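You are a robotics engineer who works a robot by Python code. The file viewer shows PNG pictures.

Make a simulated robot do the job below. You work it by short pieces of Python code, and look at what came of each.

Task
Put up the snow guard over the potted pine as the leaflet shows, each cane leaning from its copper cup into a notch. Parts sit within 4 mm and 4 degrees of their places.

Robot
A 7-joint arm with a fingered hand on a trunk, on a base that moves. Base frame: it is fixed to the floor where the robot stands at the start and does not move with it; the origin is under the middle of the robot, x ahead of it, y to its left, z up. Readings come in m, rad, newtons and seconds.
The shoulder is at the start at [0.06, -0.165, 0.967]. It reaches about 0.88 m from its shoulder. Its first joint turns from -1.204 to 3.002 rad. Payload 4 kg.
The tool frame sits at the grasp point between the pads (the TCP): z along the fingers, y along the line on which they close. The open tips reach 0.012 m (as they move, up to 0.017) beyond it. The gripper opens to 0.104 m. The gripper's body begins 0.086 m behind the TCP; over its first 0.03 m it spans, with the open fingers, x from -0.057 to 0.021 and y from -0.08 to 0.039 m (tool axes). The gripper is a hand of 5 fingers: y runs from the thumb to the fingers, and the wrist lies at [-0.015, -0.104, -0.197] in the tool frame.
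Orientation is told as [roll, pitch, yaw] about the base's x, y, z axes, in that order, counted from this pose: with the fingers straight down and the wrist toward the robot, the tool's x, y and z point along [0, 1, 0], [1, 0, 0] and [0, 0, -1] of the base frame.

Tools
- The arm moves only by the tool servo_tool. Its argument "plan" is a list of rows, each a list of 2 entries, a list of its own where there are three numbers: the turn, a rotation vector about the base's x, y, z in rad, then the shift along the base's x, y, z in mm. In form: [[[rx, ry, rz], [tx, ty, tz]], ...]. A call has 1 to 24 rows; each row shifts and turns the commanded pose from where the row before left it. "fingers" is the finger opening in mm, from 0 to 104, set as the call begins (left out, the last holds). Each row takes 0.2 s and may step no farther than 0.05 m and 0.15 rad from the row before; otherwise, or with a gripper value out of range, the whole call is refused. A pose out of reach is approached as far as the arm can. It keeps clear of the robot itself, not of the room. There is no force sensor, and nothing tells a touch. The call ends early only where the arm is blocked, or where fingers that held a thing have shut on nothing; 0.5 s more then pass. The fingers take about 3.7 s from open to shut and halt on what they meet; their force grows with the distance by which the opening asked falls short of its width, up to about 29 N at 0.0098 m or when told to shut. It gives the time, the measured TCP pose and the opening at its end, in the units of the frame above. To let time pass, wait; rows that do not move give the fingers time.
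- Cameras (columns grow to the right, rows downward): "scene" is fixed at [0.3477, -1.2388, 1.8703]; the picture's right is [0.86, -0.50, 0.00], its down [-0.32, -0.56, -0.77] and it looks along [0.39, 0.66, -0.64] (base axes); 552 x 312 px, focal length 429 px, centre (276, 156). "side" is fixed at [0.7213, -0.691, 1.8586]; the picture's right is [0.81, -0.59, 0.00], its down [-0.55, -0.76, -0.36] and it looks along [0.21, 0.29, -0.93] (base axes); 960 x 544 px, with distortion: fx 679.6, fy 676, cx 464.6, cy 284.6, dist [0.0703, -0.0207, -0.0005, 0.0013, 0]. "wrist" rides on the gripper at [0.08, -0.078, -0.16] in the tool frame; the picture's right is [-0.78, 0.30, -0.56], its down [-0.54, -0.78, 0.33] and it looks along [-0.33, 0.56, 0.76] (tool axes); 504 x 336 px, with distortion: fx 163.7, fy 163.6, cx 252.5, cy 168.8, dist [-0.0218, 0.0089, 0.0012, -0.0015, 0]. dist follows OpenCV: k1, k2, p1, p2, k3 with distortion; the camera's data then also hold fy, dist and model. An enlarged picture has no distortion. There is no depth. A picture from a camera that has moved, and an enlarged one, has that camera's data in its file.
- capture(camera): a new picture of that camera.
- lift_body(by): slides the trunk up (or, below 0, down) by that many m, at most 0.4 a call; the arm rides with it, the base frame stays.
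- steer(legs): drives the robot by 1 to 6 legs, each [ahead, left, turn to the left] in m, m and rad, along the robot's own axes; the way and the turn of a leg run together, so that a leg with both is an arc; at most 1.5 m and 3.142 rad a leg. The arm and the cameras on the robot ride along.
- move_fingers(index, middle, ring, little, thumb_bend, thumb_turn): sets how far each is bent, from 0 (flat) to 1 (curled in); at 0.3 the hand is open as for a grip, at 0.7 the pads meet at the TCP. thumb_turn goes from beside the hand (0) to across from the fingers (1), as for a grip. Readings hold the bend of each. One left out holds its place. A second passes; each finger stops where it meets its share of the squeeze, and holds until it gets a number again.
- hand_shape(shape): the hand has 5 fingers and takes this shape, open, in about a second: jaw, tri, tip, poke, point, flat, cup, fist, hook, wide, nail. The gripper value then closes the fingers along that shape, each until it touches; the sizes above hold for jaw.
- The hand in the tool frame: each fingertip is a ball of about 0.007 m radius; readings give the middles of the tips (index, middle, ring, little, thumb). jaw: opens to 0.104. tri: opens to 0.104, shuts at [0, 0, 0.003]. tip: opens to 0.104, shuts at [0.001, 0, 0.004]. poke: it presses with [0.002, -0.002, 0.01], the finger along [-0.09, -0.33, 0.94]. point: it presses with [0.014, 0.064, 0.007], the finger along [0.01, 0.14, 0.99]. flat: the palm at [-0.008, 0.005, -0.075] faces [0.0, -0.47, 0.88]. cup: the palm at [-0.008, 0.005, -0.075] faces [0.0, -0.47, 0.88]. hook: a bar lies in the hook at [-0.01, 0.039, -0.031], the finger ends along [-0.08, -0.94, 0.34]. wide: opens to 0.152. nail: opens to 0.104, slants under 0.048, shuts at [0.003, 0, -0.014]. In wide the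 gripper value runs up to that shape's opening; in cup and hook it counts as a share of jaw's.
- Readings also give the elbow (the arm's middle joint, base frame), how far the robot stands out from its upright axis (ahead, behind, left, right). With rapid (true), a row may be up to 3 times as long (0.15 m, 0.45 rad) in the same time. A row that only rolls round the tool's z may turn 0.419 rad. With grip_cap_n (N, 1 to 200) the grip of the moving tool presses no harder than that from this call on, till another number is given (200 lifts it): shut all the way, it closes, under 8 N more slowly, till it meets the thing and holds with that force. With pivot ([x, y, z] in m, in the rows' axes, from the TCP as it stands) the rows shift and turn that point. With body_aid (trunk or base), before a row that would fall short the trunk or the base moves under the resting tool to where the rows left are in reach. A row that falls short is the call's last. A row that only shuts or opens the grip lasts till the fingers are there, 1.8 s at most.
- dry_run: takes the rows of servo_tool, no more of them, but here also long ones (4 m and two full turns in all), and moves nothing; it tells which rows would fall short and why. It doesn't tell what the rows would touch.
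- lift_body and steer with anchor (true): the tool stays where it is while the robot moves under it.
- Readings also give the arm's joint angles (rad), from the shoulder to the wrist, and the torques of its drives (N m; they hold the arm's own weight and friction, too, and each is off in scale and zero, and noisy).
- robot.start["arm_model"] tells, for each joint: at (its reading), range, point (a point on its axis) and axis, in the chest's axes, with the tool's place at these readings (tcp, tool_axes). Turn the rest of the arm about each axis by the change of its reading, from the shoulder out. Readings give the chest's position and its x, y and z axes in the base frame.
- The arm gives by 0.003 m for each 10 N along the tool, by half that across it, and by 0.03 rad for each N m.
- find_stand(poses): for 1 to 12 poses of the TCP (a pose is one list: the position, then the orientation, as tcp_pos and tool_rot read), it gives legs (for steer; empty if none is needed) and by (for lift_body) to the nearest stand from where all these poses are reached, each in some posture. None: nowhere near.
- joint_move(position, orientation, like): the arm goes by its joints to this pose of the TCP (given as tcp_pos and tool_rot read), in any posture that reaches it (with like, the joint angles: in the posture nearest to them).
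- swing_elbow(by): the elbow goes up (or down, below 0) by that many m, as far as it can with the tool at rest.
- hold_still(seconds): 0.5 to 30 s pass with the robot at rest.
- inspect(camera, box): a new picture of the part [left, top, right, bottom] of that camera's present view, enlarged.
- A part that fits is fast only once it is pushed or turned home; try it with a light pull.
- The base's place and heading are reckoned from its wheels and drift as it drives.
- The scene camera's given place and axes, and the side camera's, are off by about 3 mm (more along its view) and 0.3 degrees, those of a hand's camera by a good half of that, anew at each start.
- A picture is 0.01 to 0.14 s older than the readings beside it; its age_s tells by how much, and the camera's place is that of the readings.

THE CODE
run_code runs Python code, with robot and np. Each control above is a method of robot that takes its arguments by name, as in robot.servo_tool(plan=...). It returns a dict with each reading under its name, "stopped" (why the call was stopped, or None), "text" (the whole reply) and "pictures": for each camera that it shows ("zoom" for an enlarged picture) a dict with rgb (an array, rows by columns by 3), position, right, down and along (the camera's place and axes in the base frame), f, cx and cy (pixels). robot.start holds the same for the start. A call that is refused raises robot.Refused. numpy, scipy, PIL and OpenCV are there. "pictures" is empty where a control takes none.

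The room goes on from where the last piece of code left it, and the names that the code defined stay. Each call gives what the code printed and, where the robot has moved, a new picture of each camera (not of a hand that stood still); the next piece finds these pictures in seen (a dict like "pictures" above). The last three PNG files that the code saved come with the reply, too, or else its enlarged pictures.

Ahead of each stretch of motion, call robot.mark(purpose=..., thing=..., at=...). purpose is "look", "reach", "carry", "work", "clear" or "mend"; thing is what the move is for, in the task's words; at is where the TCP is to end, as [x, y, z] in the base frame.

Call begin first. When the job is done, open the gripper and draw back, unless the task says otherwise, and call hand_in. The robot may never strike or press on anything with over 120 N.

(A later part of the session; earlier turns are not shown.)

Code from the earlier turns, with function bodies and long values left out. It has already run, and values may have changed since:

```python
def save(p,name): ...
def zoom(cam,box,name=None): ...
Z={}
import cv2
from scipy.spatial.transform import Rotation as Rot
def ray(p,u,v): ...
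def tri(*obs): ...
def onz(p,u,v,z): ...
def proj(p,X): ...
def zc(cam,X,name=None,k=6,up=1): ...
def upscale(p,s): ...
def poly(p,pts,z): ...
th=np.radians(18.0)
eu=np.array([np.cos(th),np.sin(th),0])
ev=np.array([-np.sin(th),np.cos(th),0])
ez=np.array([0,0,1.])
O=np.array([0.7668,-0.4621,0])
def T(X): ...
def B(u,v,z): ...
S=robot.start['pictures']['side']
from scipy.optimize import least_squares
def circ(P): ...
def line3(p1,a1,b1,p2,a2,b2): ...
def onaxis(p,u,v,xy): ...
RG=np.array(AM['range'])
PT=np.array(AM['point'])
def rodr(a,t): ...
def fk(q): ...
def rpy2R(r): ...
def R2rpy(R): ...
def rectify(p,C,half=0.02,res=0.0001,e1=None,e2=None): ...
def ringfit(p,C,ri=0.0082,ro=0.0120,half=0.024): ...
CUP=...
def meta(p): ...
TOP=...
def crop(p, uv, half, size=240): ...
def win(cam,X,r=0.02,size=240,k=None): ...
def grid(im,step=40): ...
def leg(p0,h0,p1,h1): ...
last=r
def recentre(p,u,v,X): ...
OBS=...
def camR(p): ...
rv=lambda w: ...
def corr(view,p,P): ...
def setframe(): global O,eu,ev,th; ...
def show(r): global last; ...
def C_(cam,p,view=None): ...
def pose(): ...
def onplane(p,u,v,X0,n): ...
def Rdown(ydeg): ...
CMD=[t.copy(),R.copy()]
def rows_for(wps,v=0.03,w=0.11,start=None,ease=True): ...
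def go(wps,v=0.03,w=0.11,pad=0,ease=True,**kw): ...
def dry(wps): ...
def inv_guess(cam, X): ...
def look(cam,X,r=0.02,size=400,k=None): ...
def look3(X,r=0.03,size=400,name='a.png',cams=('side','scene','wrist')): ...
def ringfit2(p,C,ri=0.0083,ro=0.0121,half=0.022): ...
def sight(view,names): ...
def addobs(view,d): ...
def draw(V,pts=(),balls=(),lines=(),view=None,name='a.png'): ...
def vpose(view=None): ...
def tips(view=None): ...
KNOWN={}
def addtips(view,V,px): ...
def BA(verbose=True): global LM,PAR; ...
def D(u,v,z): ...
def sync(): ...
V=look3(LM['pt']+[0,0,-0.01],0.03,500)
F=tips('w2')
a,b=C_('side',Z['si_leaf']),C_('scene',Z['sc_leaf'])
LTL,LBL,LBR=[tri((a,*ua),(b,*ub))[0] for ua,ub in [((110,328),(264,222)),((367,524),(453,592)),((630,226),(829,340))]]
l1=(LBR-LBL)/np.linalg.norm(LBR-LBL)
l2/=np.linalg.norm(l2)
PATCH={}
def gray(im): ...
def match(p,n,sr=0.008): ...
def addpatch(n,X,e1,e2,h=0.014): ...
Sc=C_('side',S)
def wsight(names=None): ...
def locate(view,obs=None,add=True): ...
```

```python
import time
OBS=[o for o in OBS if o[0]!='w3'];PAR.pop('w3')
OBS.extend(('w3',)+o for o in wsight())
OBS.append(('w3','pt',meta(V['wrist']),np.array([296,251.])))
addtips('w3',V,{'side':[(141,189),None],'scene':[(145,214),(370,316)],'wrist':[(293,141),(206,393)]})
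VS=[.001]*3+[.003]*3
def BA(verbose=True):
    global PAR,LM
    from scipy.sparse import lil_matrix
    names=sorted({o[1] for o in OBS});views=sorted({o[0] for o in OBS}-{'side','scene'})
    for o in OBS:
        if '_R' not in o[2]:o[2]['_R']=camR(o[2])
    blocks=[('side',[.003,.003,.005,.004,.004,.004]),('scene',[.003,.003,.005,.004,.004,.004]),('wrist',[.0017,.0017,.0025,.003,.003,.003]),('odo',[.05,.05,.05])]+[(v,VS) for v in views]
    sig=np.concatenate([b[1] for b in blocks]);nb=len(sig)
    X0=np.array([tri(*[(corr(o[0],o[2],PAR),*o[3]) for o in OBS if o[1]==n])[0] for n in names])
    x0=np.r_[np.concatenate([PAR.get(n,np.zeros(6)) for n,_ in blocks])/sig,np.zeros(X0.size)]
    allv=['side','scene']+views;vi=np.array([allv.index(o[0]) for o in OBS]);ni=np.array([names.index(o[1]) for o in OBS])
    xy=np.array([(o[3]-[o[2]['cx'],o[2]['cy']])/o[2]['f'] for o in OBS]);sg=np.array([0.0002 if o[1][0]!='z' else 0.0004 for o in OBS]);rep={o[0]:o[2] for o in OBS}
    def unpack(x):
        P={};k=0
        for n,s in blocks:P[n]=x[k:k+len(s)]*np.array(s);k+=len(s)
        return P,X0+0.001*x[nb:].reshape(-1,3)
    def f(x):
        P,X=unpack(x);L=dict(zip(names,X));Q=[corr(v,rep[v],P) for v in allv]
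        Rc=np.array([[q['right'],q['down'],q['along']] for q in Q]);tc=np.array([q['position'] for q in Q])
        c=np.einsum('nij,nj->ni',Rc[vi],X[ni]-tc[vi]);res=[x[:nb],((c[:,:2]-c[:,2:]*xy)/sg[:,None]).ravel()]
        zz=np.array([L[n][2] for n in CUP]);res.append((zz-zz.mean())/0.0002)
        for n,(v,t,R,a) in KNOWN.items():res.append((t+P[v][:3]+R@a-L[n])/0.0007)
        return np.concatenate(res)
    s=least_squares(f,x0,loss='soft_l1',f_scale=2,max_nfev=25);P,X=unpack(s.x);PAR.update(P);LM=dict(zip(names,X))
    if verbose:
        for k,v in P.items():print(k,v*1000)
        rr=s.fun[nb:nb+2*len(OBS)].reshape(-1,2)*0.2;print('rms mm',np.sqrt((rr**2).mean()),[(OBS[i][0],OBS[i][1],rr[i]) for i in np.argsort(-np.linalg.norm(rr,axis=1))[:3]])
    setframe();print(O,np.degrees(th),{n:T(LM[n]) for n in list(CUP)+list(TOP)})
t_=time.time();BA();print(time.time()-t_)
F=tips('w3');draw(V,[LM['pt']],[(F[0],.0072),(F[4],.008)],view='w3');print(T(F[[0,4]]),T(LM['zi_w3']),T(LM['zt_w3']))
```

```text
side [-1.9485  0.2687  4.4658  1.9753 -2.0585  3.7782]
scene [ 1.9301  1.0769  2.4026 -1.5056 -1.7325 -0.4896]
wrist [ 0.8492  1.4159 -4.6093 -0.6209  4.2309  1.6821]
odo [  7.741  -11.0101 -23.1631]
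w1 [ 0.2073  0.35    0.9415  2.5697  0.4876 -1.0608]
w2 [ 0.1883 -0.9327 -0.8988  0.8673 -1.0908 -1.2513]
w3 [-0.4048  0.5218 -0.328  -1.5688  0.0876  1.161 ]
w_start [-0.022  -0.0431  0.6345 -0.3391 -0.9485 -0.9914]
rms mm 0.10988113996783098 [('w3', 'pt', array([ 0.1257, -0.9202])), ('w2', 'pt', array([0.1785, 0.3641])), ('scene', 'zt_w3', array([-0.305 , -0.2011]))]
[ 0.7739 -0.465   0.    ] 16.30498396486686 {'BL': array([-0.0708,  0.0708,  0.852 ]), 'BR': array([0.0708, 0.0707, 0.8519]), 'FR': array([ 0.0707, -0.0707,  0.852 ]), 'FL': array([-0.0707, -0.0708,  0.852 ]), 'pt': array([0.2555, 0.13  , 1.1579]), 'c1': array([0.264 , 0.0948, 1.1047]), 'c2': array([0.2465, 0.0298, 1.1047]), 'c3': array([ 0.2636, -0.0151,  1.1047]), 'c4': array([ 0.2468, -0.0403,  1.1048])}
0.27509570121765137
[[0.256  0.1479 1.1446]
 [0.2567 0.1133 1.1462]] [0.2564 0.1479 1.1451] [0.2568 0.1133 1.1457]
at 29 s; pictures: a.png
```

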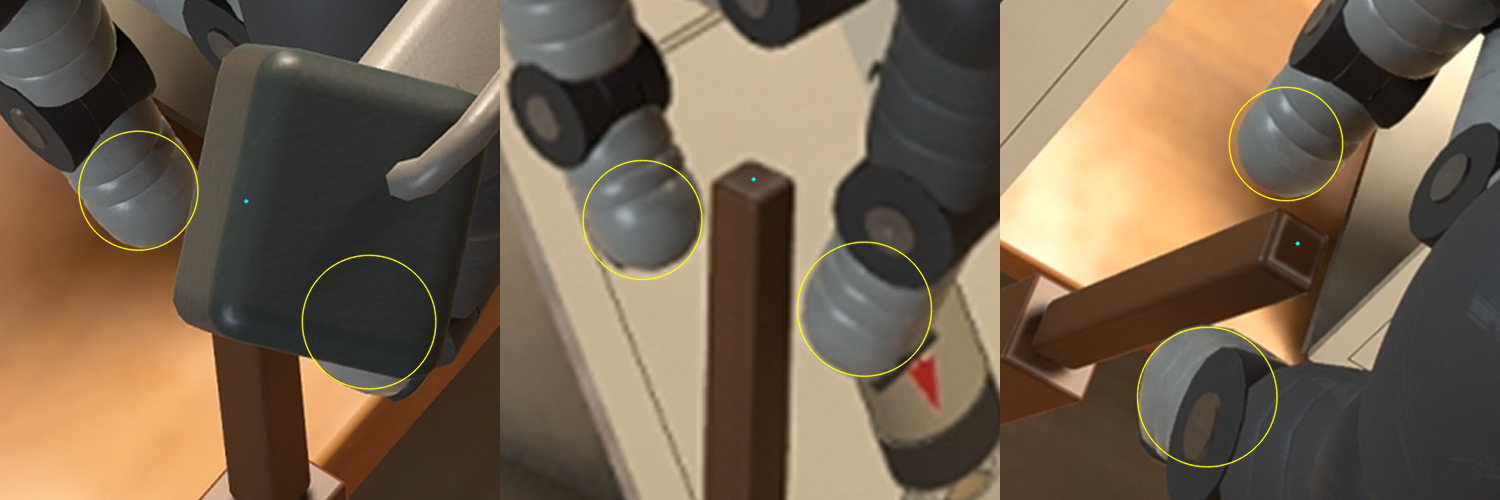

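```python
ZR=[[0,0,0],[0,0,0]]
def grip(w,cap=None,n=1):
    kw={} if cap is None else dict(grip_cap_n=cap)
    r=robot.servo_tool(plan=[ZR]*n,fingers=w,**kw);show(r);return r
grip(0,10)
V=look3(LM['pt']+[0,0,-0.01],0.03,500)
```

```text
t 30.5 stopped None tcp [0.9836, -0.2679, 1.1491] T [0.2566 0.1303 1.1491] rot [0.005, -0.003, 1.852] w 0.0055
 q [-0.892, 2.517, 0.805, 1.395, 1.77, -0.834, 0.674] elbow [ 0.4034 -0.2659  1.3967] tau [18.43, 3.71, 6.86, -4.08, -0.32, 0.61, -0.14]
 tips [[0.0, 0.0086, 0.0038], [-0.0089, -0.004, -0.0514], [-0.025, -0.0073, -0.0607], [-0.036, -0.0067, -0.0671], [0.0003, -0.009, 0.0033]] bend [0.68, 0.96, 0.99, 1.0, 0.69, 1.0]
 extra {"joints allow a turn about the tool's z of": [0.698, -1.047]}
at 30 s; pictures: scene, wrist, side, a.png
```

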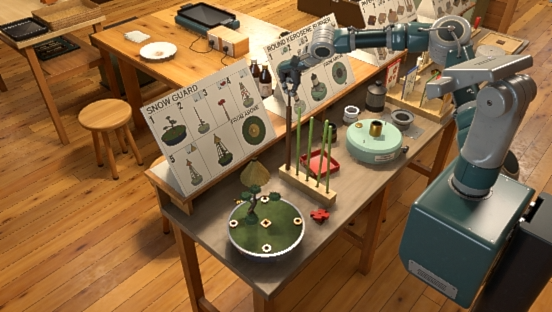

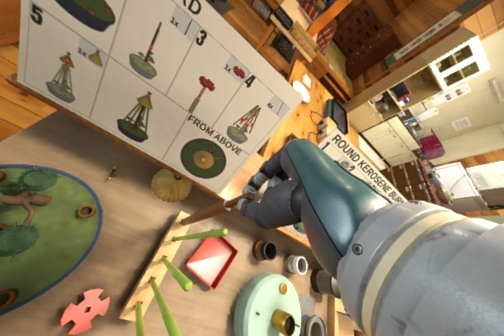

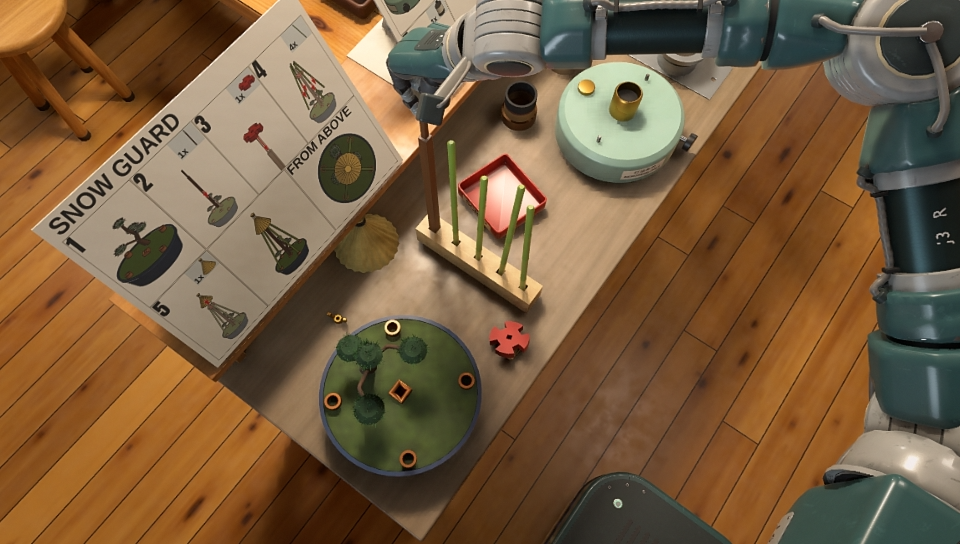

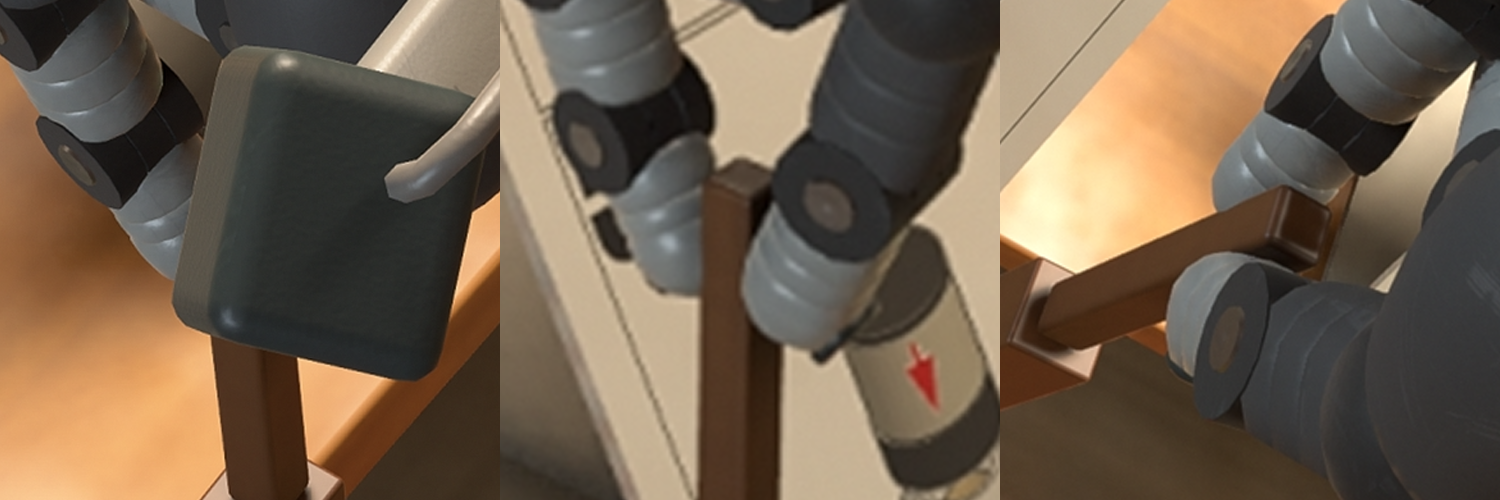

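```python
sync();R=CMD[1];p0=CMD[0].copy()
robot.mark(purpose='carry',thing='pole',at=B(0,0,1.175).tolist())
go([(p0+D(0,0,0.06),R),(p0+D(-0.008,0,0.085),R),(p0+D(-0.05,-0.01,0.10),R)],v=0.015)
V=look3(pose()[0]-[0,0,0.36],0.05,500)
V2=look3(pose()[0]-[0,0,0.02],0.05,500,'b.png')
```

```text
t 33.2 stopped None tcp [0.9416, -0.2903, 1.2499] T [0.21   0.1206 1.2499] rot [0.005, -0.003, 1.852] w 0.0057
 q [-0.911, 2.559, 1.141, 1.292, 1.709, -1.161, 0.672] elbow [ 0.3894 -0.2616  1.4001] tau [18.37, 3.37, 6.91, -3.99, -0.29, 0.56, -0.17]
 tips [[0.0, 0.0086, 0.0038], [-0.0089, -0.0012, -0.0581], [-0.0254, -0.005, -0.0646], [-0.037, -0.0061, -0.0698], [-0.0002, -0.0085, 0.002]] bend [0.68, 1.0, 1.0, 1.0, 0.68, 1.0]
 extra {"joints allow a turn about the tool's z of": [0.175, -0.873]}
 err mm [3.1815 1.2353 0.8   ] deg [0. 0. 0.]
at 33 s; pictures: scene, wrist, side, a.png, b.png
```

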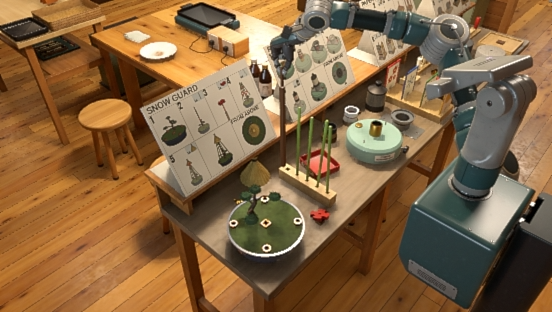

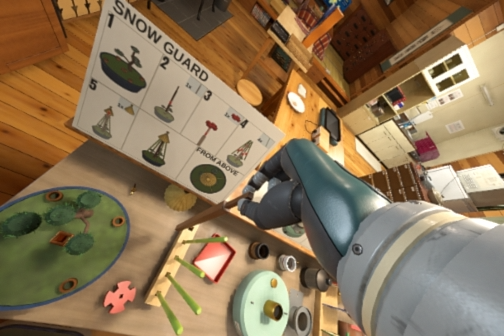

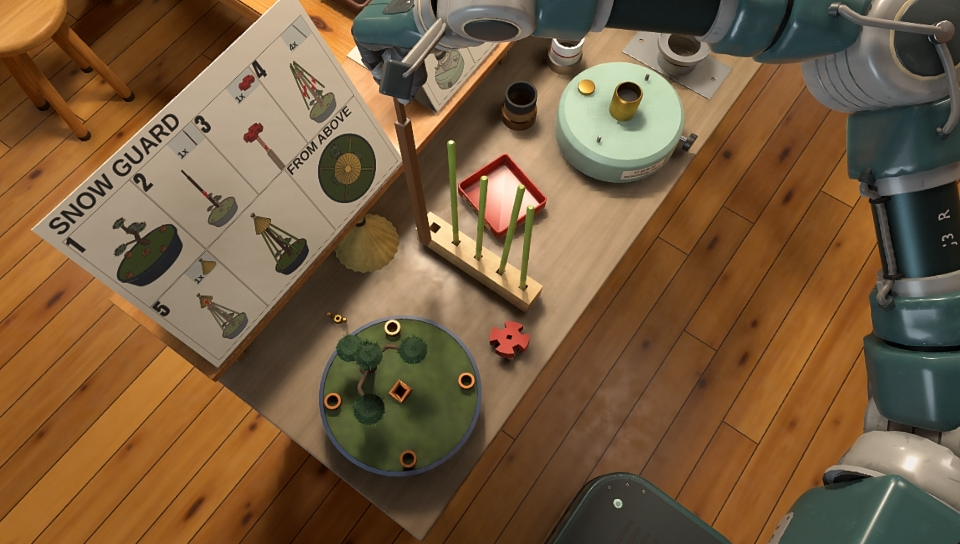

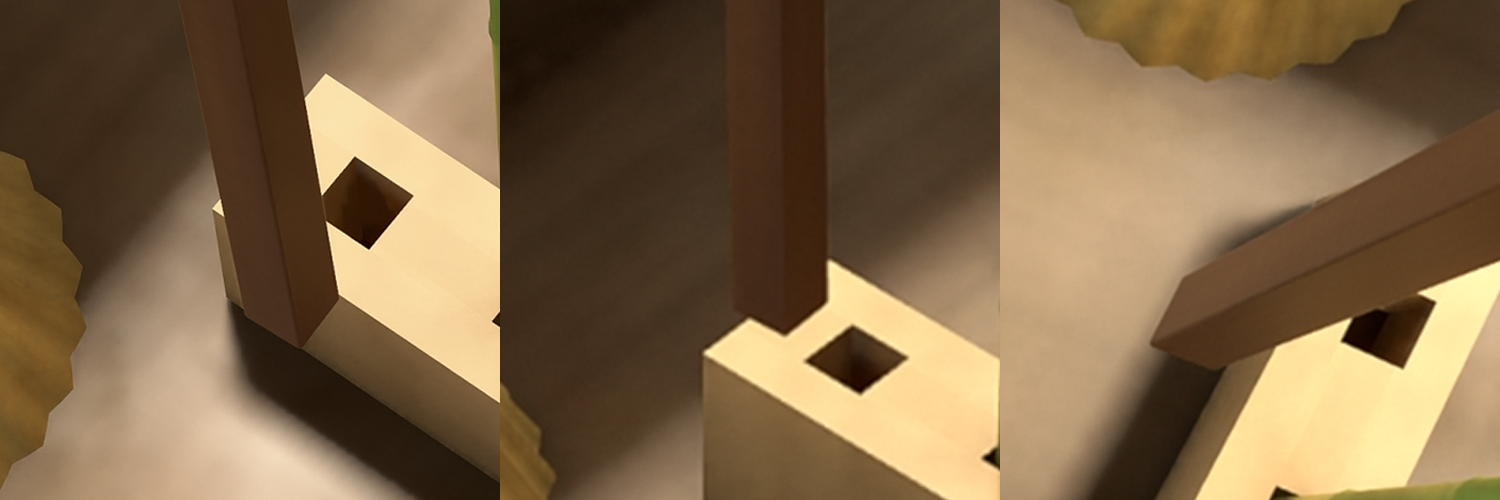

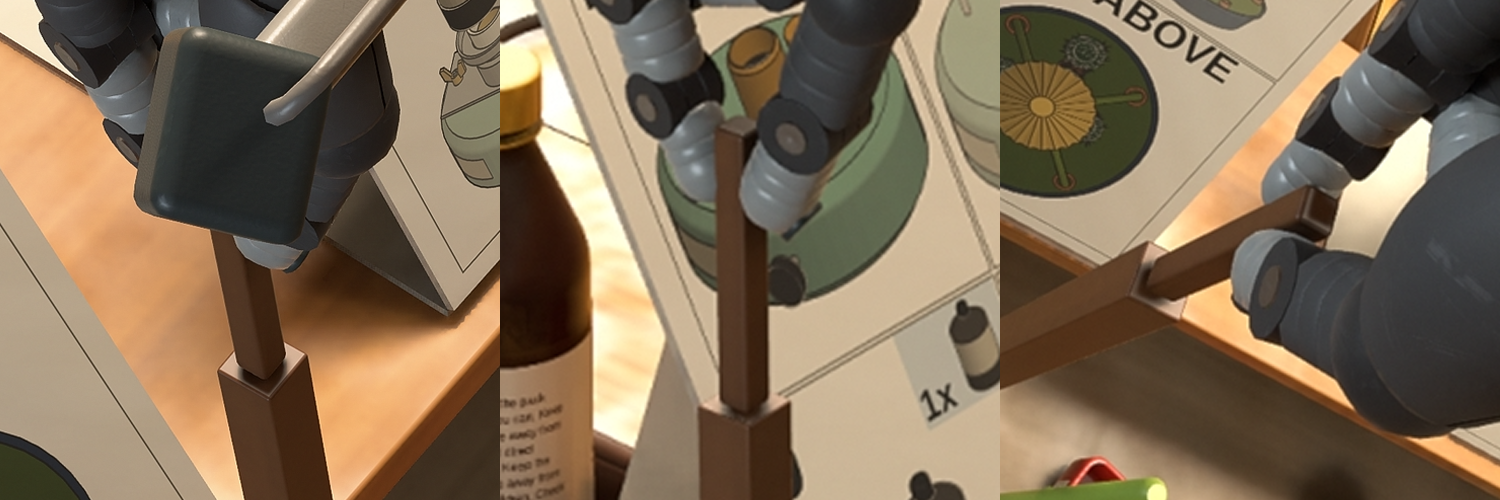

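```python
locate('w4');BA(False)
def t3(V,view,*uvs):
    obs=[];off=0
    for (c,p),uv in zip(V.items(),uvs):
        if uv is not None:obs.append((C_(c,p,view),uv[0]-off,uv[1]))
        off+=p['rgb'].shape[1]
    X,r=tri(*obs);print('  ',T(X),'res',r*1000);return X
A=t3(V,'w4',(244,314),(733,308),(1183,276));Bq=t3(V,'w4',(302,349),(786,337),(1150,346));Cq=t3(V,'w4',(339,297),(828,303),(1215,370))
foot=(A+Cq)/2
A2=t3(V2,'w4',(217,371),(698,406),(1148,239));B2=t3(V2,'w4',(268,398),(750,421),(1131,296));C2=t3(V2,'w4',(307,355),(790,402),(1181,320))
sh=(A2+C2)/2
top=t3(V2,'w4',None,(738,126),(1319,206))
print(T(foot),T(sh),T(top),np.linalg.norm(sh-foot),np.linalg.norm(top-foot))
for a,b in [(A,Cq),(A2,C2)]:
    d=T(b)-T(a);print('diag',np.degrees(np.arctan2(d[1],d[0])),np.linalg.norm(d))
t,R=vpose('w4');footT=R.T@(foot-t);axT=R.T@(sh-foot)/np.linalg.norm(sh-foot);print(footT,axT)
save(V['side'],'a.png')
```

```text
w4 corr mm/mrad [-0.324   0.232  -0.3763  2.237   0.4729  0.2121] {'L01': 0.01, 'L02': 0.02, 'L03': 0.19, 'L04': 0.05, 'L05': 0.11, 'L06': 0.11, 'L07': 0.08, 'L08': 0.04, 'L09': 0.08, 'L10': 0.12, 'L11': 0.19, 'L12': 0.1, 'L13': 0.14, 'L14': 0.18, 'BL': 0.01, 'BR': 0.14, 'FR': 0.18}
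[ 0.774  -0.4652  0.    ] 16.31316762750968 {'BL': array([-0.0707,  0.0708,  0.8522]), 'BR': array([0.0707, 0.0707, 0.8521]), 'FR': array([ 0.0707, -0.0707,  0.8523]), 'FL': array([-0.0707, -0.0708,  0.8522]), 'pt': array([0.2554, 0.13  , 1.158 ]), 'c1': array([0.2639, 0.0947, 1.1049]), 'c2': array([0.2465, 0.0298, 1.1049]), 'c3': array([ 0.2636, -0.0151,  1.1048]), 'c4': array([ 0.2468, -0.0403,  1.1049])}
   [0.2003 0.1146 0.8845] res [0.395  1.4125 1.8   ]
   [0.2013 0.101  0.8842] res [0.3656 1.6882 1.9001]
   [0.2146 0.1017 0.8842] res [0.3301 1.6032 1.9222]
   [0.2001 0.1256 1.1965] res [0.3546 0.0879 0.3139]
   [0.2008 0.1121 1.198 ] res [0.5707 0.1443 0.449 ]
   [0.2146 0.1132 1.1959] res [0.4438 0.177  0.3278]
   [0.207  0.122  1.2585] res [0.416 0.416]
[0.2075 0.1081 0.8844] [0.2073 0.1194 1.1962] [0.207  0.122  1.2585] 0.31202626001272393 0.37438049304157583
diag -42.19520079935344 0.019257151496223156
diag -40.286381423017936 0.019068982507858722
[ 0.0005 -0.0146  0.3651] [ 0.0056  0.0405 -0.9992]
at 33 s; pictures: a.png
```

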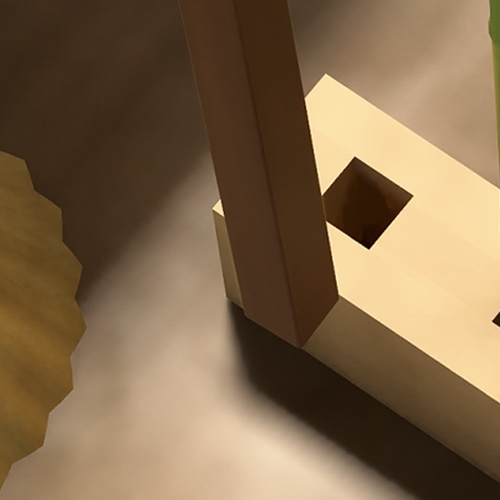

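```python
V=look3(foot,0.02,500);print({c:V[c]['age_s'] for c in V})
V2=look3(sh,0.015,500,'b.png')
cs=lambda A,Bq,Cq:[A,Bq,Cq]
draw(V,[A,Bq,Cq],view='w4');draw(V2,[A2,B2,C2],view='w4',name='b.png');
```

```text
{'side': 0.066, 'scene': 0.11, 'wrist': 0.021}
at 33 s; pictures: a.png, b.png
```

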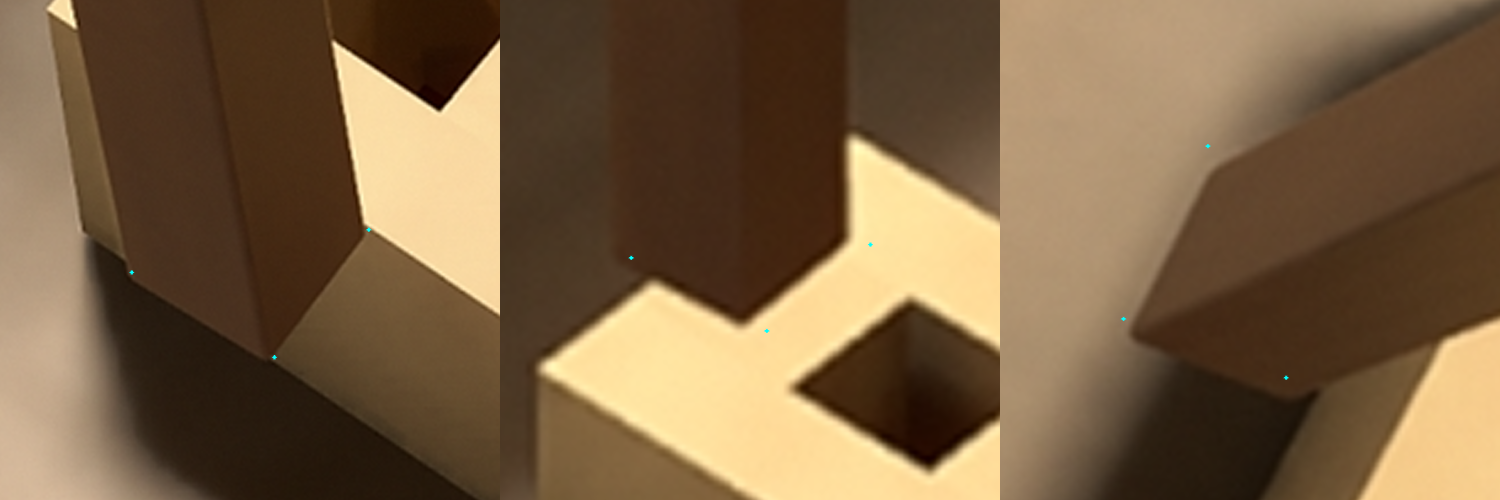

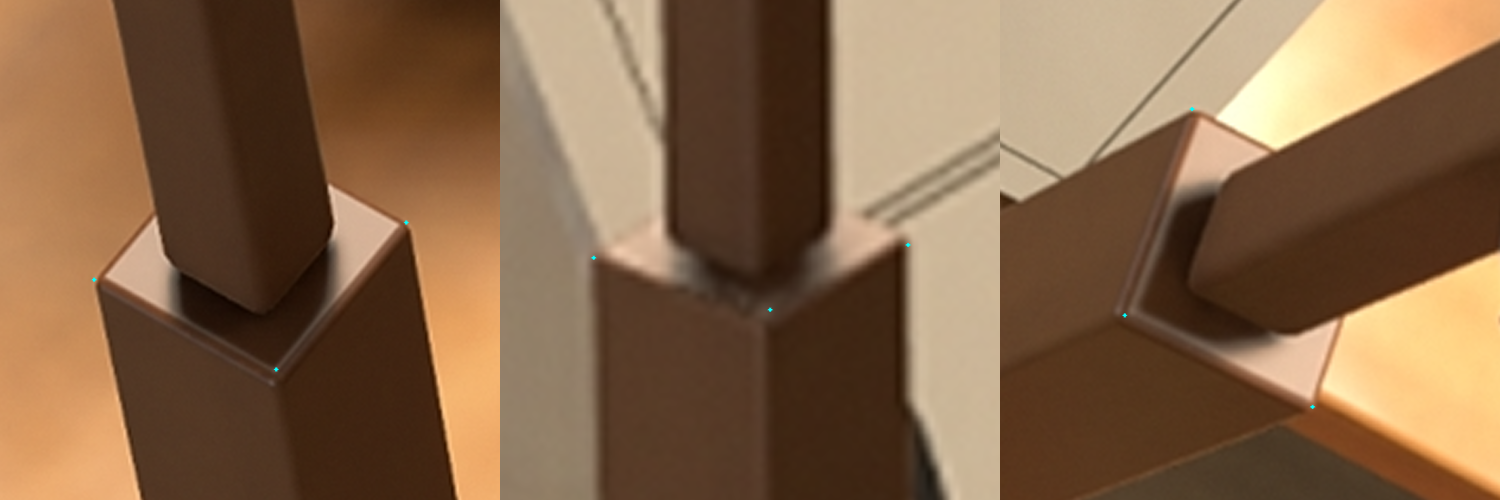

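```python
def align(a,b):
    a=a/np.linalg.norm(a);b=b/np.linalg.norm(b);c=np.cross(a,b);s=np.linalg.norm(c)
    return rv(c/s*np.arctan2(s,a@b)) if s>1e-9 else np.eye(3)
t,R=vpose('w4');CMD[0],CMD[1]=t,R
axT[0]=0.003
R1=rv([0,0,np.radians(-3)])@align(R@axT,ez)@R
off=lambda X:np.array(X)-R1@footT
go([(off(B(0.135,0.02,0.886)),R1),(off(B(0.075,-0.048,0.885)),R1),(off(B(0.02,-0.035,0.878)),R1),(off(B(0,0,0.864)),R1)],v=0.022,pad=4)
locate('w5')
V=look3(B(0,0,0.857),0.03,500)
```

```text
t 36.5 stopped None tcp [0.8602, -0.4906, 1.2505] T [ 0.0756 -0.0486  1.2505] rot [0.001, -0.039, 1.8] w 0.0057
 q [-1.007, 2.562, 1.602, 1.904, 1.454, -1.595, 1.354] elbow [ 0.3884 -0.2464  1.3848] tau [14.76, 1.69, 6.29, -3.45, -0.82, 0.25, -0.07]
 tips [[0.0, 0.0086, 0.0038], [-0.0089, -0.0012, -0.0581], [-0.0254, -0.005, -0.0646], [-0.037, -0.0061, -0.0698], [-0.0002, -0.0085, 0.002]] bend [0.68, 1.0, 1.0, 1.0, 0.68, 1.0]
 extra {'out of reach, approached as far as the arm can': 'row 12 (row 12: joint 2 at its end (1 is at the shoulder); short by 0.015 m and 0.0 rad)', "joints allow a turn about the tool's z of": [0.0, -1.92]}
 err mm [ 84.6175 -25.5976  21.0661] deg [-0.0556 -0.1307  0.004 ]
w5 corr mm/mrad [-0.621   0.6447  0.2074  2.3664  0.7834 -0.5728] {'L00': 0.1, 'L01': 0.03, 'L02': 0.09, 'L03': 0.04, 'L04': 0.14, 'L05': 0.05, 'L06': 0.05, 'L07': 0.02, 'L08': 0.16, 'L09': 0.11, 'L10': 0.09, 'L12': 0.08, 'L13': 0.21, 'L14': 0.07, 'BL': 0.14, 'BR': 0.16, 'FR': 0.11, 'FL': 0.19}
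at 37 s; pictures: scene, wrist, side, a.png
```

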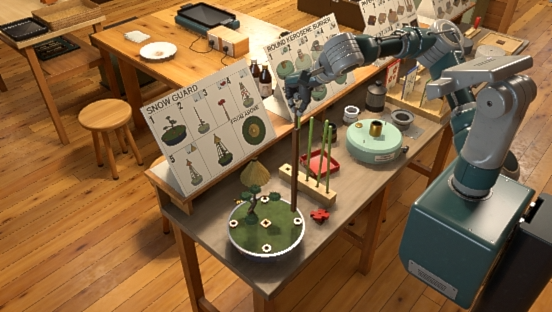

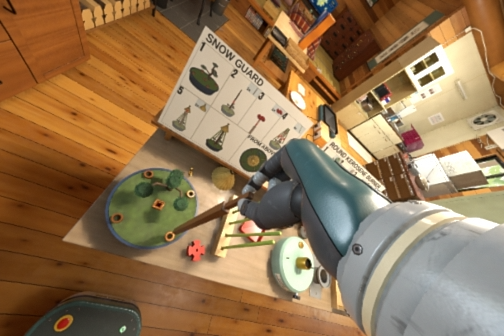

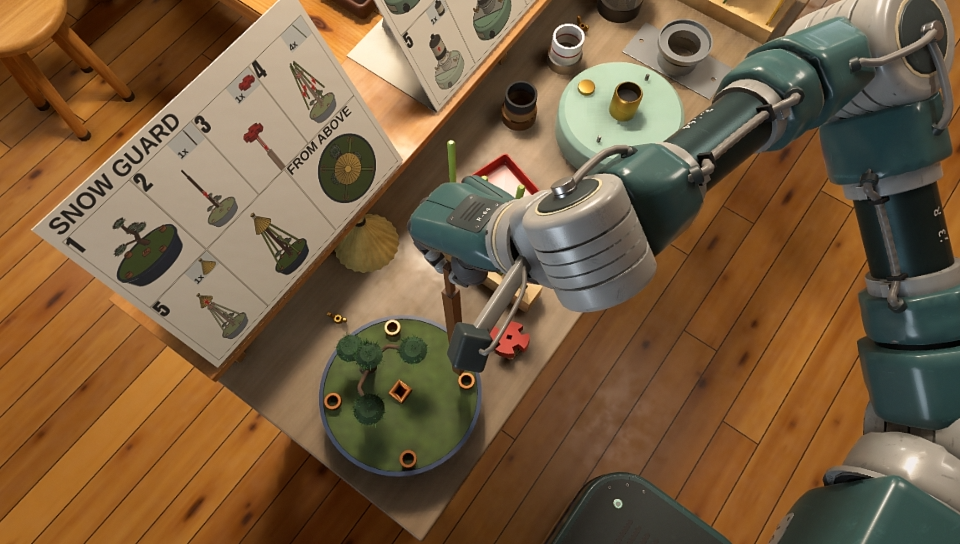

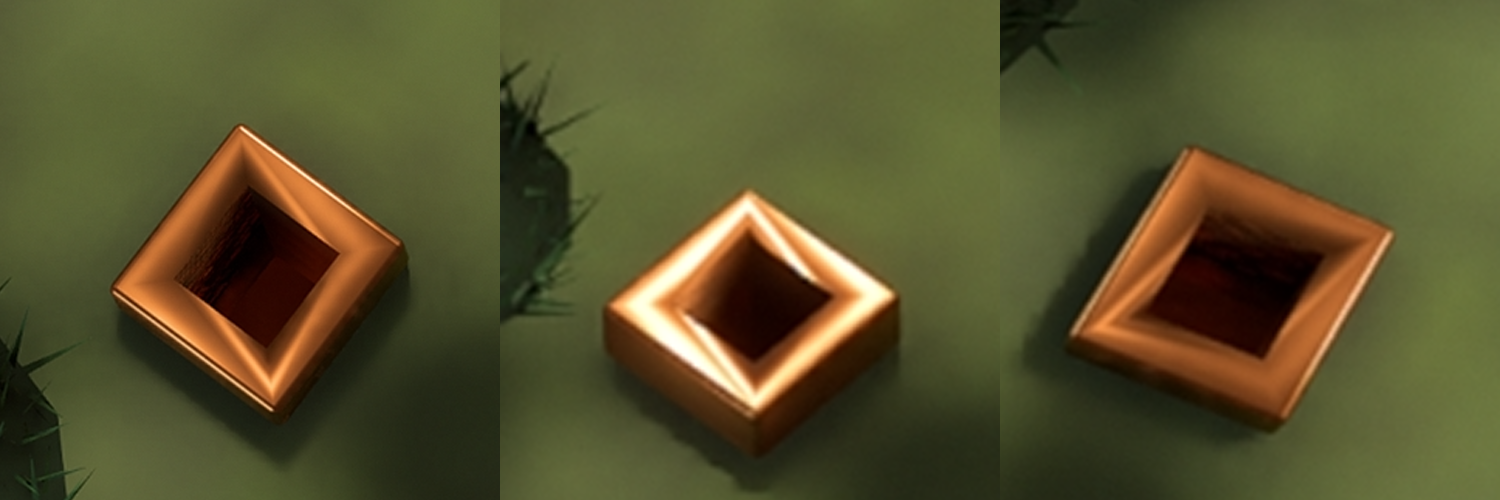

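```python
BA(False)
def chest():return np.array(last['chest position']),Rot.from_matrix(np.array(last['chest axes']).T).as_matrix()
def ik(p,R,qs,ch=None,wq=0.01,lim=True):
    c,Rc=ch or chest();pt=Rc.T@(p-c);Rt=Rc.T@R;qs=np.array(qs,float)
    def f(q):
        a,b,_,_=fk(q);return np.r_[(a-pt)*10,Rot.from_matrix(b@Rt.T).as_rotvec()*2,wq*(q-qs)]
    kw=dict(bounds=(RG[:,0],RG[:,1])) if lim else {}
    s=least_squares(f,np.clip(qs,RG[:,0]+1e-3,RG[:,1]-1e-3),**kw);P=fk(s.x)[2]
    return s.x,np.linalg.norm(s.fun[:3])*100,T(c+Rc@P[3]),T(c+Rc@P[5])
c,Rc=chest();print('shoulder',T(c+Rc@PT[1]))
for du,dv in [(-0.10,0.03),(-0.13,0.03),(-0.15,0.03)]:
    for z in [0.864,0.81]:
        print(du,dv,z,*ik(off(B(0,0,z)),R1,last['joint angles'],(c+D(du,dv,0),Rc)))
so=[t3(V,'w5',*uv) for uv in [((239,122),(750,187),(1187,143)),((404,243),(900,298),(1396,232)),((275,414),(757,417),(1286,422)),((110,290),(604,304),(1068,335))]]
si_=[t3(V,'w5',*uv) for uv in [((247,185),None,(1207,209)),((339,253),None,(1324,256)),((267,350),None,(1264,359)),((175,280),None,(1142,315))]]
print(T(np.mean(so,0)),T(np.mean(si_,0)))
```

```text
[ 0.7742 -0.4655  0.    ] 16.36141768131763 {'BL': array([-0.0707,  0.0708,  0.8522]), 'BR': array([0.0707, 0.0707, 0.8521]), 'FR': array([ 0.0707, -0.0707,  0.8523]), 'FL': array([-0.0707, -0.0707,  0.8522]), 'pt': array([0.2554, 0.13  , 1.158 ]), 'c1': array([0.2639, 0.0947, 1.1049]), 'c2': array([0.2465, 0.0297, 1.1049]), 'c3': array([ 0.2636, -0.0151,  1.1048]), 'c4': array([ 0.2467, -0.0403,  1.1049])}
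shoulder [ 0.2102 -0.4909  1.2262]
-0.1 0.03 0.864 [-1.054   2.4767  1.5709  1.9214  1.4017 -1.5402  1.2964] 0.0004658427969409138 [ 0.3075 -0.2203  1.3646] [ 0.0108 -0.1134  1.4223]
-0.1 0.03 0.81 [-1.131   2.4536  1.5133  2.0082  1.3002 -1.4819  1.3765] 0.0010342187077185129 [ 0.3141 -0.2142  1.3425] [ 0.0108 -0.1134  1.3683]
-0.13 0.03 0.864 [-1.0549  2.3938  1.5712  1.9453  1.403  -1.5303  1.2382] 0.0007972954597993378 [ 0.2999 -0.2353  1.356 ] [ 0.0108 -0.1134  1.4223]
-0.13 0.03 0.81 [-1.1307  2.3664  1.5118  2.0327  1.3011 -1.4661  1.3156] 0.00126010729286973 [ 0.3071 -0.2313  1.3347] [ 0.0108 -0.1134  1.3683]
-0.15 0.03 0.864 [-1.0555  2.3396  1.5714  1.9565  1.4045 -1.5231  1.1958] 0.0010357114212897478 [ 0.2936 -0.246   1.3499] [ 0.0108 -0.1134  1.4223]
-0.15 0.03 0.81 [-1.1305  2.3091  1.5107  2.0443  1.3027 -1.4546  1.2713] 0.0014464675205602124 [ 0.3013 -0.2435  1.3291] [ 0.0108 -0.1134  1.3683]
   [-0.0012  0.0044  0.8718] res [11.1419  5.6536 11.6575]
   [ 0.0149 -0.0019  0.8414] res [ 9.3657  6.9613 15.7711]
   [ 0.0008 -0.0062  0.8274] res [11.729   5.1846 13.4932]
   [-0.0153  0.0005  0.8583] res [ 9.6276  6.6558 15.166 ]
   [-0.007  -0.0188  0.9604] res [1.9678 1.9678]
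   [ 0.003  -0.0129  0.9054] res [6.0659 6.0659]
   [0.0125 0.0306 0.6676] res [2.0503 2.0503]
   [-0.0064  0.0023  0.8364] res [7.0161 7.0161]
[-0.0002 -0.0008  0.8497] [0.0005 0.0003 0.8425]
at 37 s; pictures: none, as the robot has not moved
```

```python
so=[t3(V,'w5',*uv) for uv in [((239,122),(750,187),(1396,232)),((404,243),(900,298),(1286,422)),((275,414),(757,417),(1068,335)),((110,290),(604,304),(1187,143))]]
si_=[t3(V,'w5',*uv) for uv in [((247,185),None,(1324,256)),((339,253),None,(1264,359)),((175,280),None,(1207,209))]]
robot.mark(purpose='carry',thing='pole',at=B(0,0,1.175).tolist())
show(robot.steer(legs=[[0.015,0.14,0]],anchor=True));print(last['robot x, y, heading'])
locate('w6',add=False)
sync()
dry([(off(B(0.02,-0.035,0.878)),R1),(off(B(0,0,0.864)),R1),(off(B(0,0,0.83)),R1),(off(B(0,0,0.80)),R1)])
```

```text
[0.013  0.0127 0.8479] res [0.3196 0.1561 0.1882]
   [ 0.0131 -0.0123  0.8467] res [0.1948 0.0659 0.1997]
   [-0.0127 -0.0127  0.8477] res [0.1385 0.0987 0.1772]
   [-0.0128  0.0125  0.8487] res [0.0954 0.0909 0.1424]
   [0.0075 0.0078 0.8444] res [0.1462 0.1462]
   [ 0.0075 -0.0063  0.8449] res [0.0914 0.0914]
   [-0.0068  0.0076  0.8444] res [0.1373 0.1373]
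t 40.0 stopped None tcp [0.8618, -0.4911, 1.2496] T [ 0.0768 -0.0492  1.2496] rot [0.001, -0.04, 1.793] w 0.0047
 q [-0.99, 2.162, 1.604, 2.037, 1.478, -1.576, 1.094] elbow [ 0.3461 -0.3081  1.341 ] tau [11.8, 4.51, 6.41, -3.59, -0.7, 0.3, -0.07]
 tips [[0.0, 0.0086, 0.0038], [-0.0089, -0.0012, -0.0581], [-0.0253, -0.004, -0.0649], [-0.037, -0.0061, -0.0698], [0.0014, -0.0086, 0.0027]] bend [0.68, 1.0, 1.0, 1.0, 0.69, 1.0]
[0.8375, -1.003, 1.844]
w6 corr mm/mrad [-0.3284 -0.6111  0.4821  0.6773  1.0999  1.1262] {'L00': 0.03, 'L01': 0.01, 'L02': 0.07, 'L03': 0.04, 'L04': 0.06, 'L05': 0.05, 'L06': 0.02, 'L07': 0.04, 'L08': 0.07, 'L09': 0.1, 'L10': 0.05, 'L12': 0.12, 'L13': 0.18, 'L14': 0.05, 'BL': 0.12, 'BR': 0.09, 'FR': 0.11, 'FL': 0.1}
every row is in reach
fingertips at the last pose, as now bent (base frame): [[0.772, -0.457, 1.164], [0.785, -0.468, 1.225], [0.801, -0.466, 1.232], [0.813, -0.466, 1.237], [0.776, -0.475, 1.164]]
at 40 s; pictures: scene, wrist, side, 335_zoom.png, 336_zoom.png, 337_zoom.png
```

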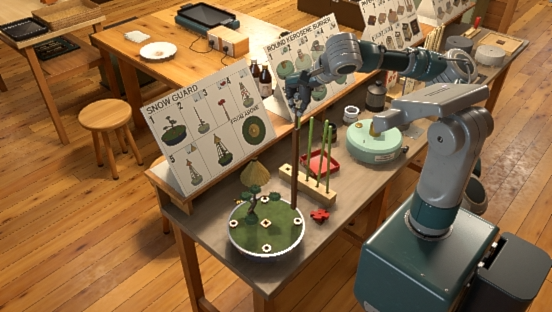

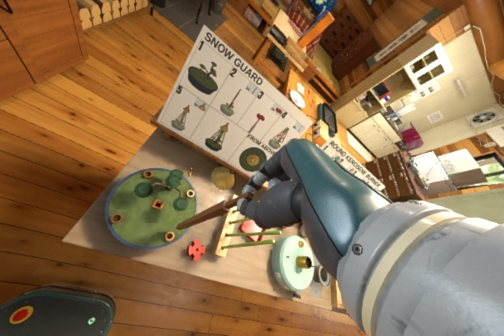

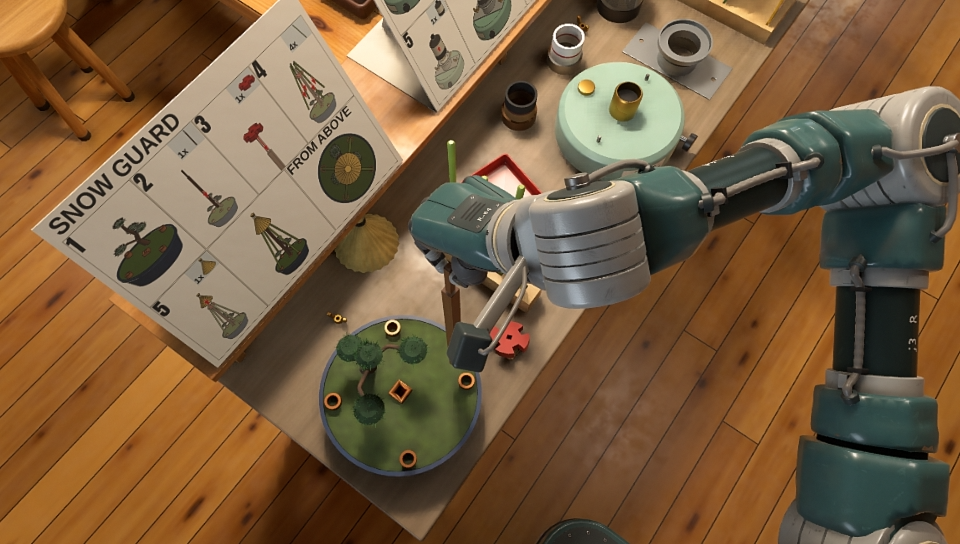

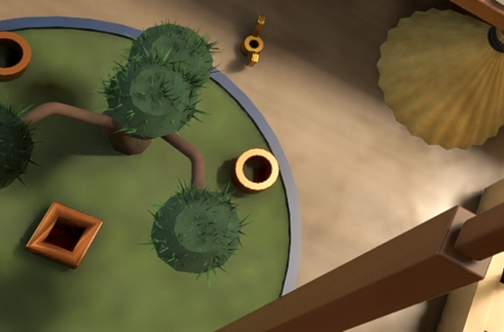

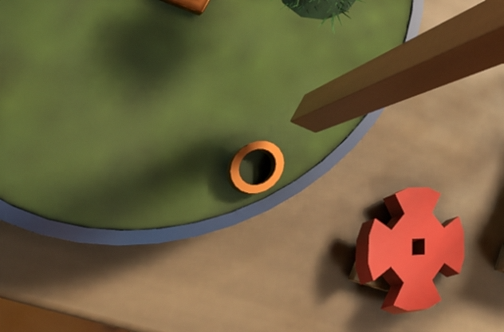

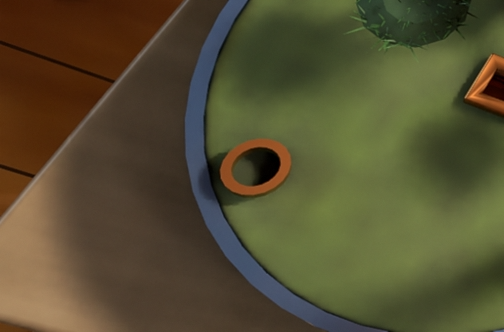

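```python
go([(off(B(0.025,-0.035,0.878)),R1),(off(B(0,0,0.864)),R1)],v=0.014,pad=4)
locate('w7',add=False)
V=look3(B(0,0,0.857),0.03,500)
V2=look3(pose()[0]-[0,0,0.025],0.04,500,'b.png')
```

```text
t 42.7 stopped None tcp [0.7741, -0.4643, 1.2333] T [0.0002 0.0012 1.2333] rot [0.003, -0.037, 1.801] w 0.0047
 q [-0.892, 2.421, 1.353, 1.894, 1.484, -1.384, 1.215] elbow [ 0.2878 -0.2698  1.3931] tau [14.66, 2.17, 6.92, -3.5, -0.68, 0.27, -0.1]
 tips [[0.0, 0.0086, 0.0038], [-0.0089, -0.0012, -0.0581], [-0.0253, -0.004, -0.0649], [-0.037, -0.0061, -0.0698], [0.0014, -0.0086, 0.0027]] bend [0.68, 1.0, 1.0, 1.0, 0.69, 1.0]
 extra {"joints allow a turn about the tool's z of": [0.524, -2.094]}
 err mm [-1.7089  1.0192  3.8661] deg [-0.1932 -0.0453  0.0658]
w7 corr mm/mrad [-0.1336  0.4455  0.3007  0.9602  0.0485  2.274 ] {'L00': 0.03, 'L01': 0.09, 'L02': 0.1, 'L03': 0.09, 'L04': 0.05, 'L05': 0.06, 'L06': 0.11, 'L07': 0.07, 'L08': 0.08, 'L09': 0.12, 'L12': 0.1, 'L13': 0.02, 'L14': 0.08, 'BL': 0.11, 'BR': 5.89, 'FR': 0.12, 'FL': 0.16}
at 43 s; pictures: scene, wrist, side, a.png, b.png
```

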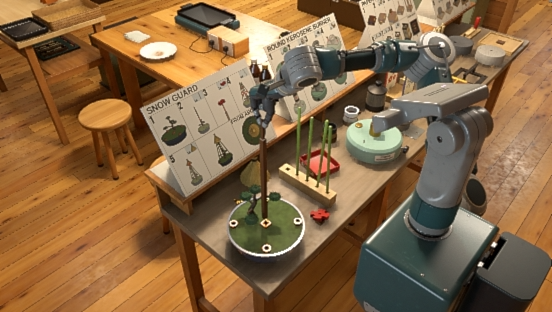

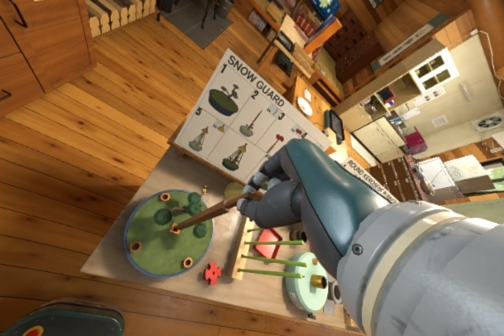

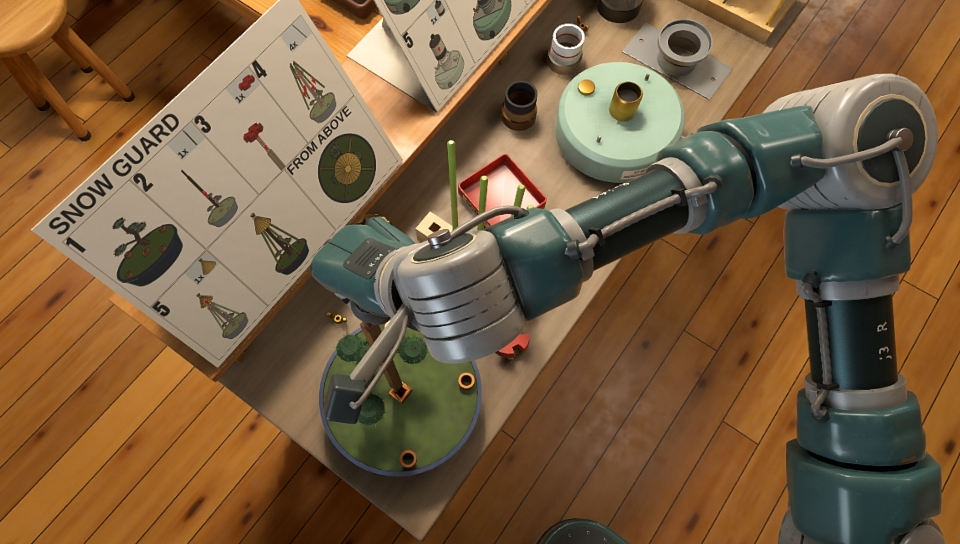

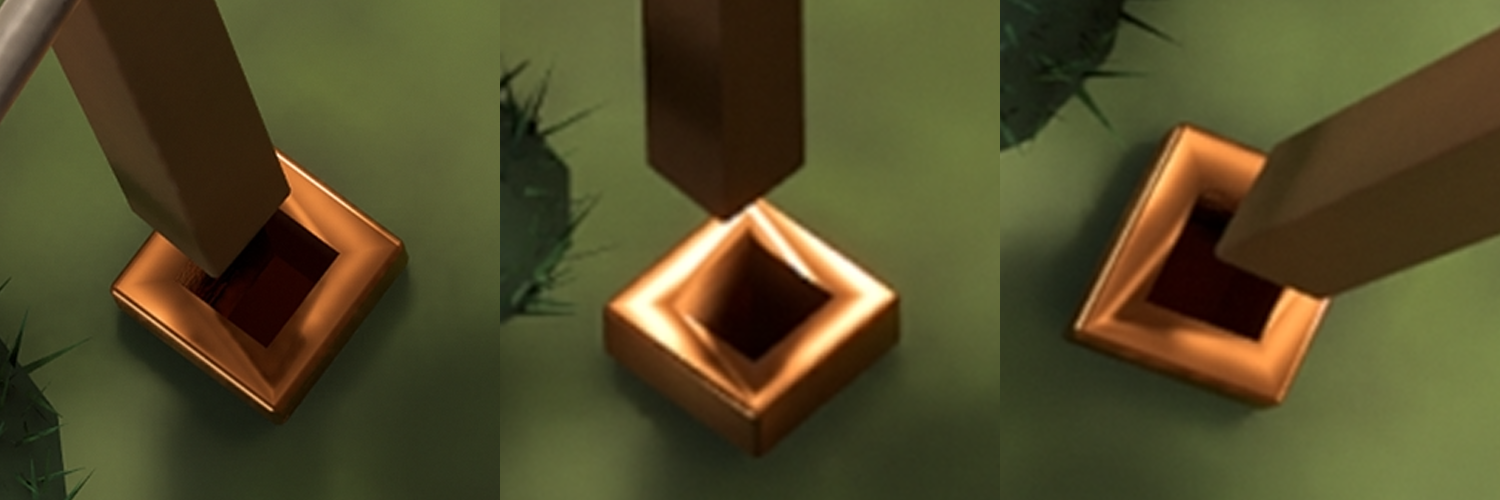

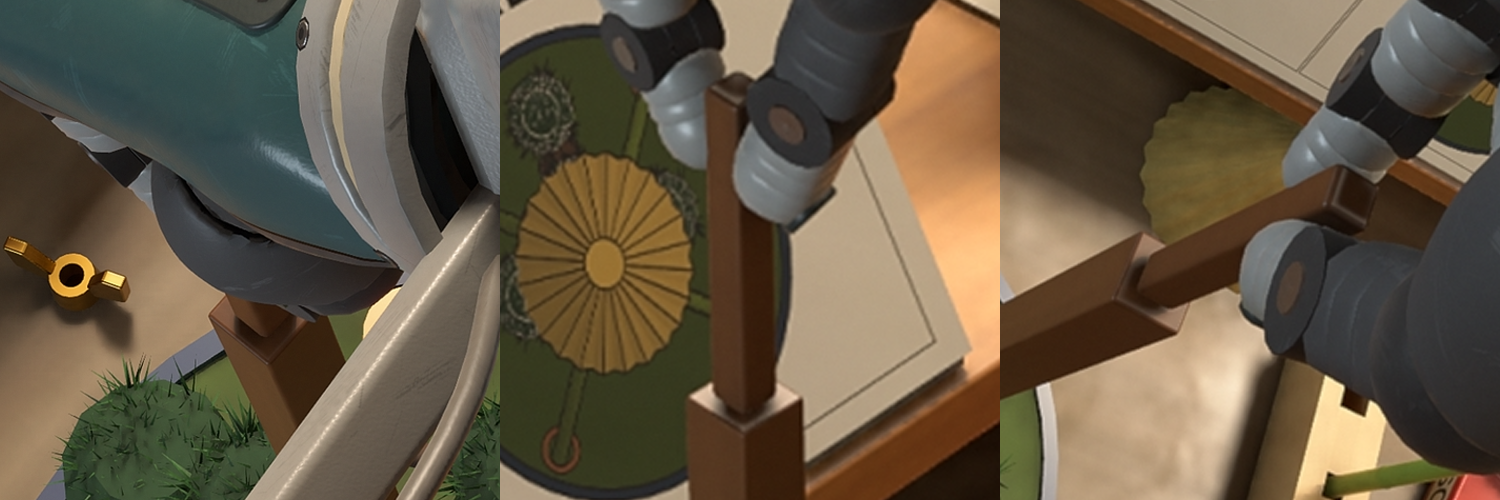

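```python
A=t3(V,'w7',(130,209),(646,163),(1274,148));Bq=t3(V,'w7',(216,280),(720,223),(1215,253));Cq=t3(V,'w7',(291,191),(805,166),(1330,299))
foot=(A+Cq)/2
A2=t3(V2,'w7',(209,316),(688,396),(1145,229));B2=t3(V2,'w7',(271,365),(743,432),(1115,297));C2=t3(V2,'w7',None,(803,398),(1180,335))
sh=(A2+C2)/2
print(T(foot),T(sh))
for a,b in [(A,Cq),(A2,C2)]:
    d=T(b)-T(a);print('diag',np.degrees(np.arctan2(d[1],d[0])),np.linalg.norm(d))
poly(C_('side',V['side']),[(130,209),(216,280),(291,191)],foot[2]);print(np.degrees(th))
```

```text
[-0.0053  0.0113  0.8688] res [0.9921 0.4109 1.3639]
   [-0.006  -0.0017  0.8685] res [0.6065 0.55   1.153 ]
   [ 0.0082 -0.002   0.867 ] res [0.9409 0.4011 1.3334]
   [-0.0074  0.009   1.1793] res [0.2972 0.2234 0.4511]
   [-0.0081 -0.0044  1.1792] res [0.4466 0.094  0.4117]
   [ 0.0059 -0.0047  1.1782] res [0.2129 0.2129]
[0.0014 0.0046 0.8679] [-0.0007  0.0021  1.1787]
diag -44.4722059685276 0.019059651432975857
diag -45.810078569473596 0.01909957918219759
 centre [ 0.7718 -0.463   0.8679] edges mm [13.6 13.7 19.2] ang [-76.4  14.  149.1]
16.36141768131763
at 43 s; pictures: none, as the robot has not moved
```

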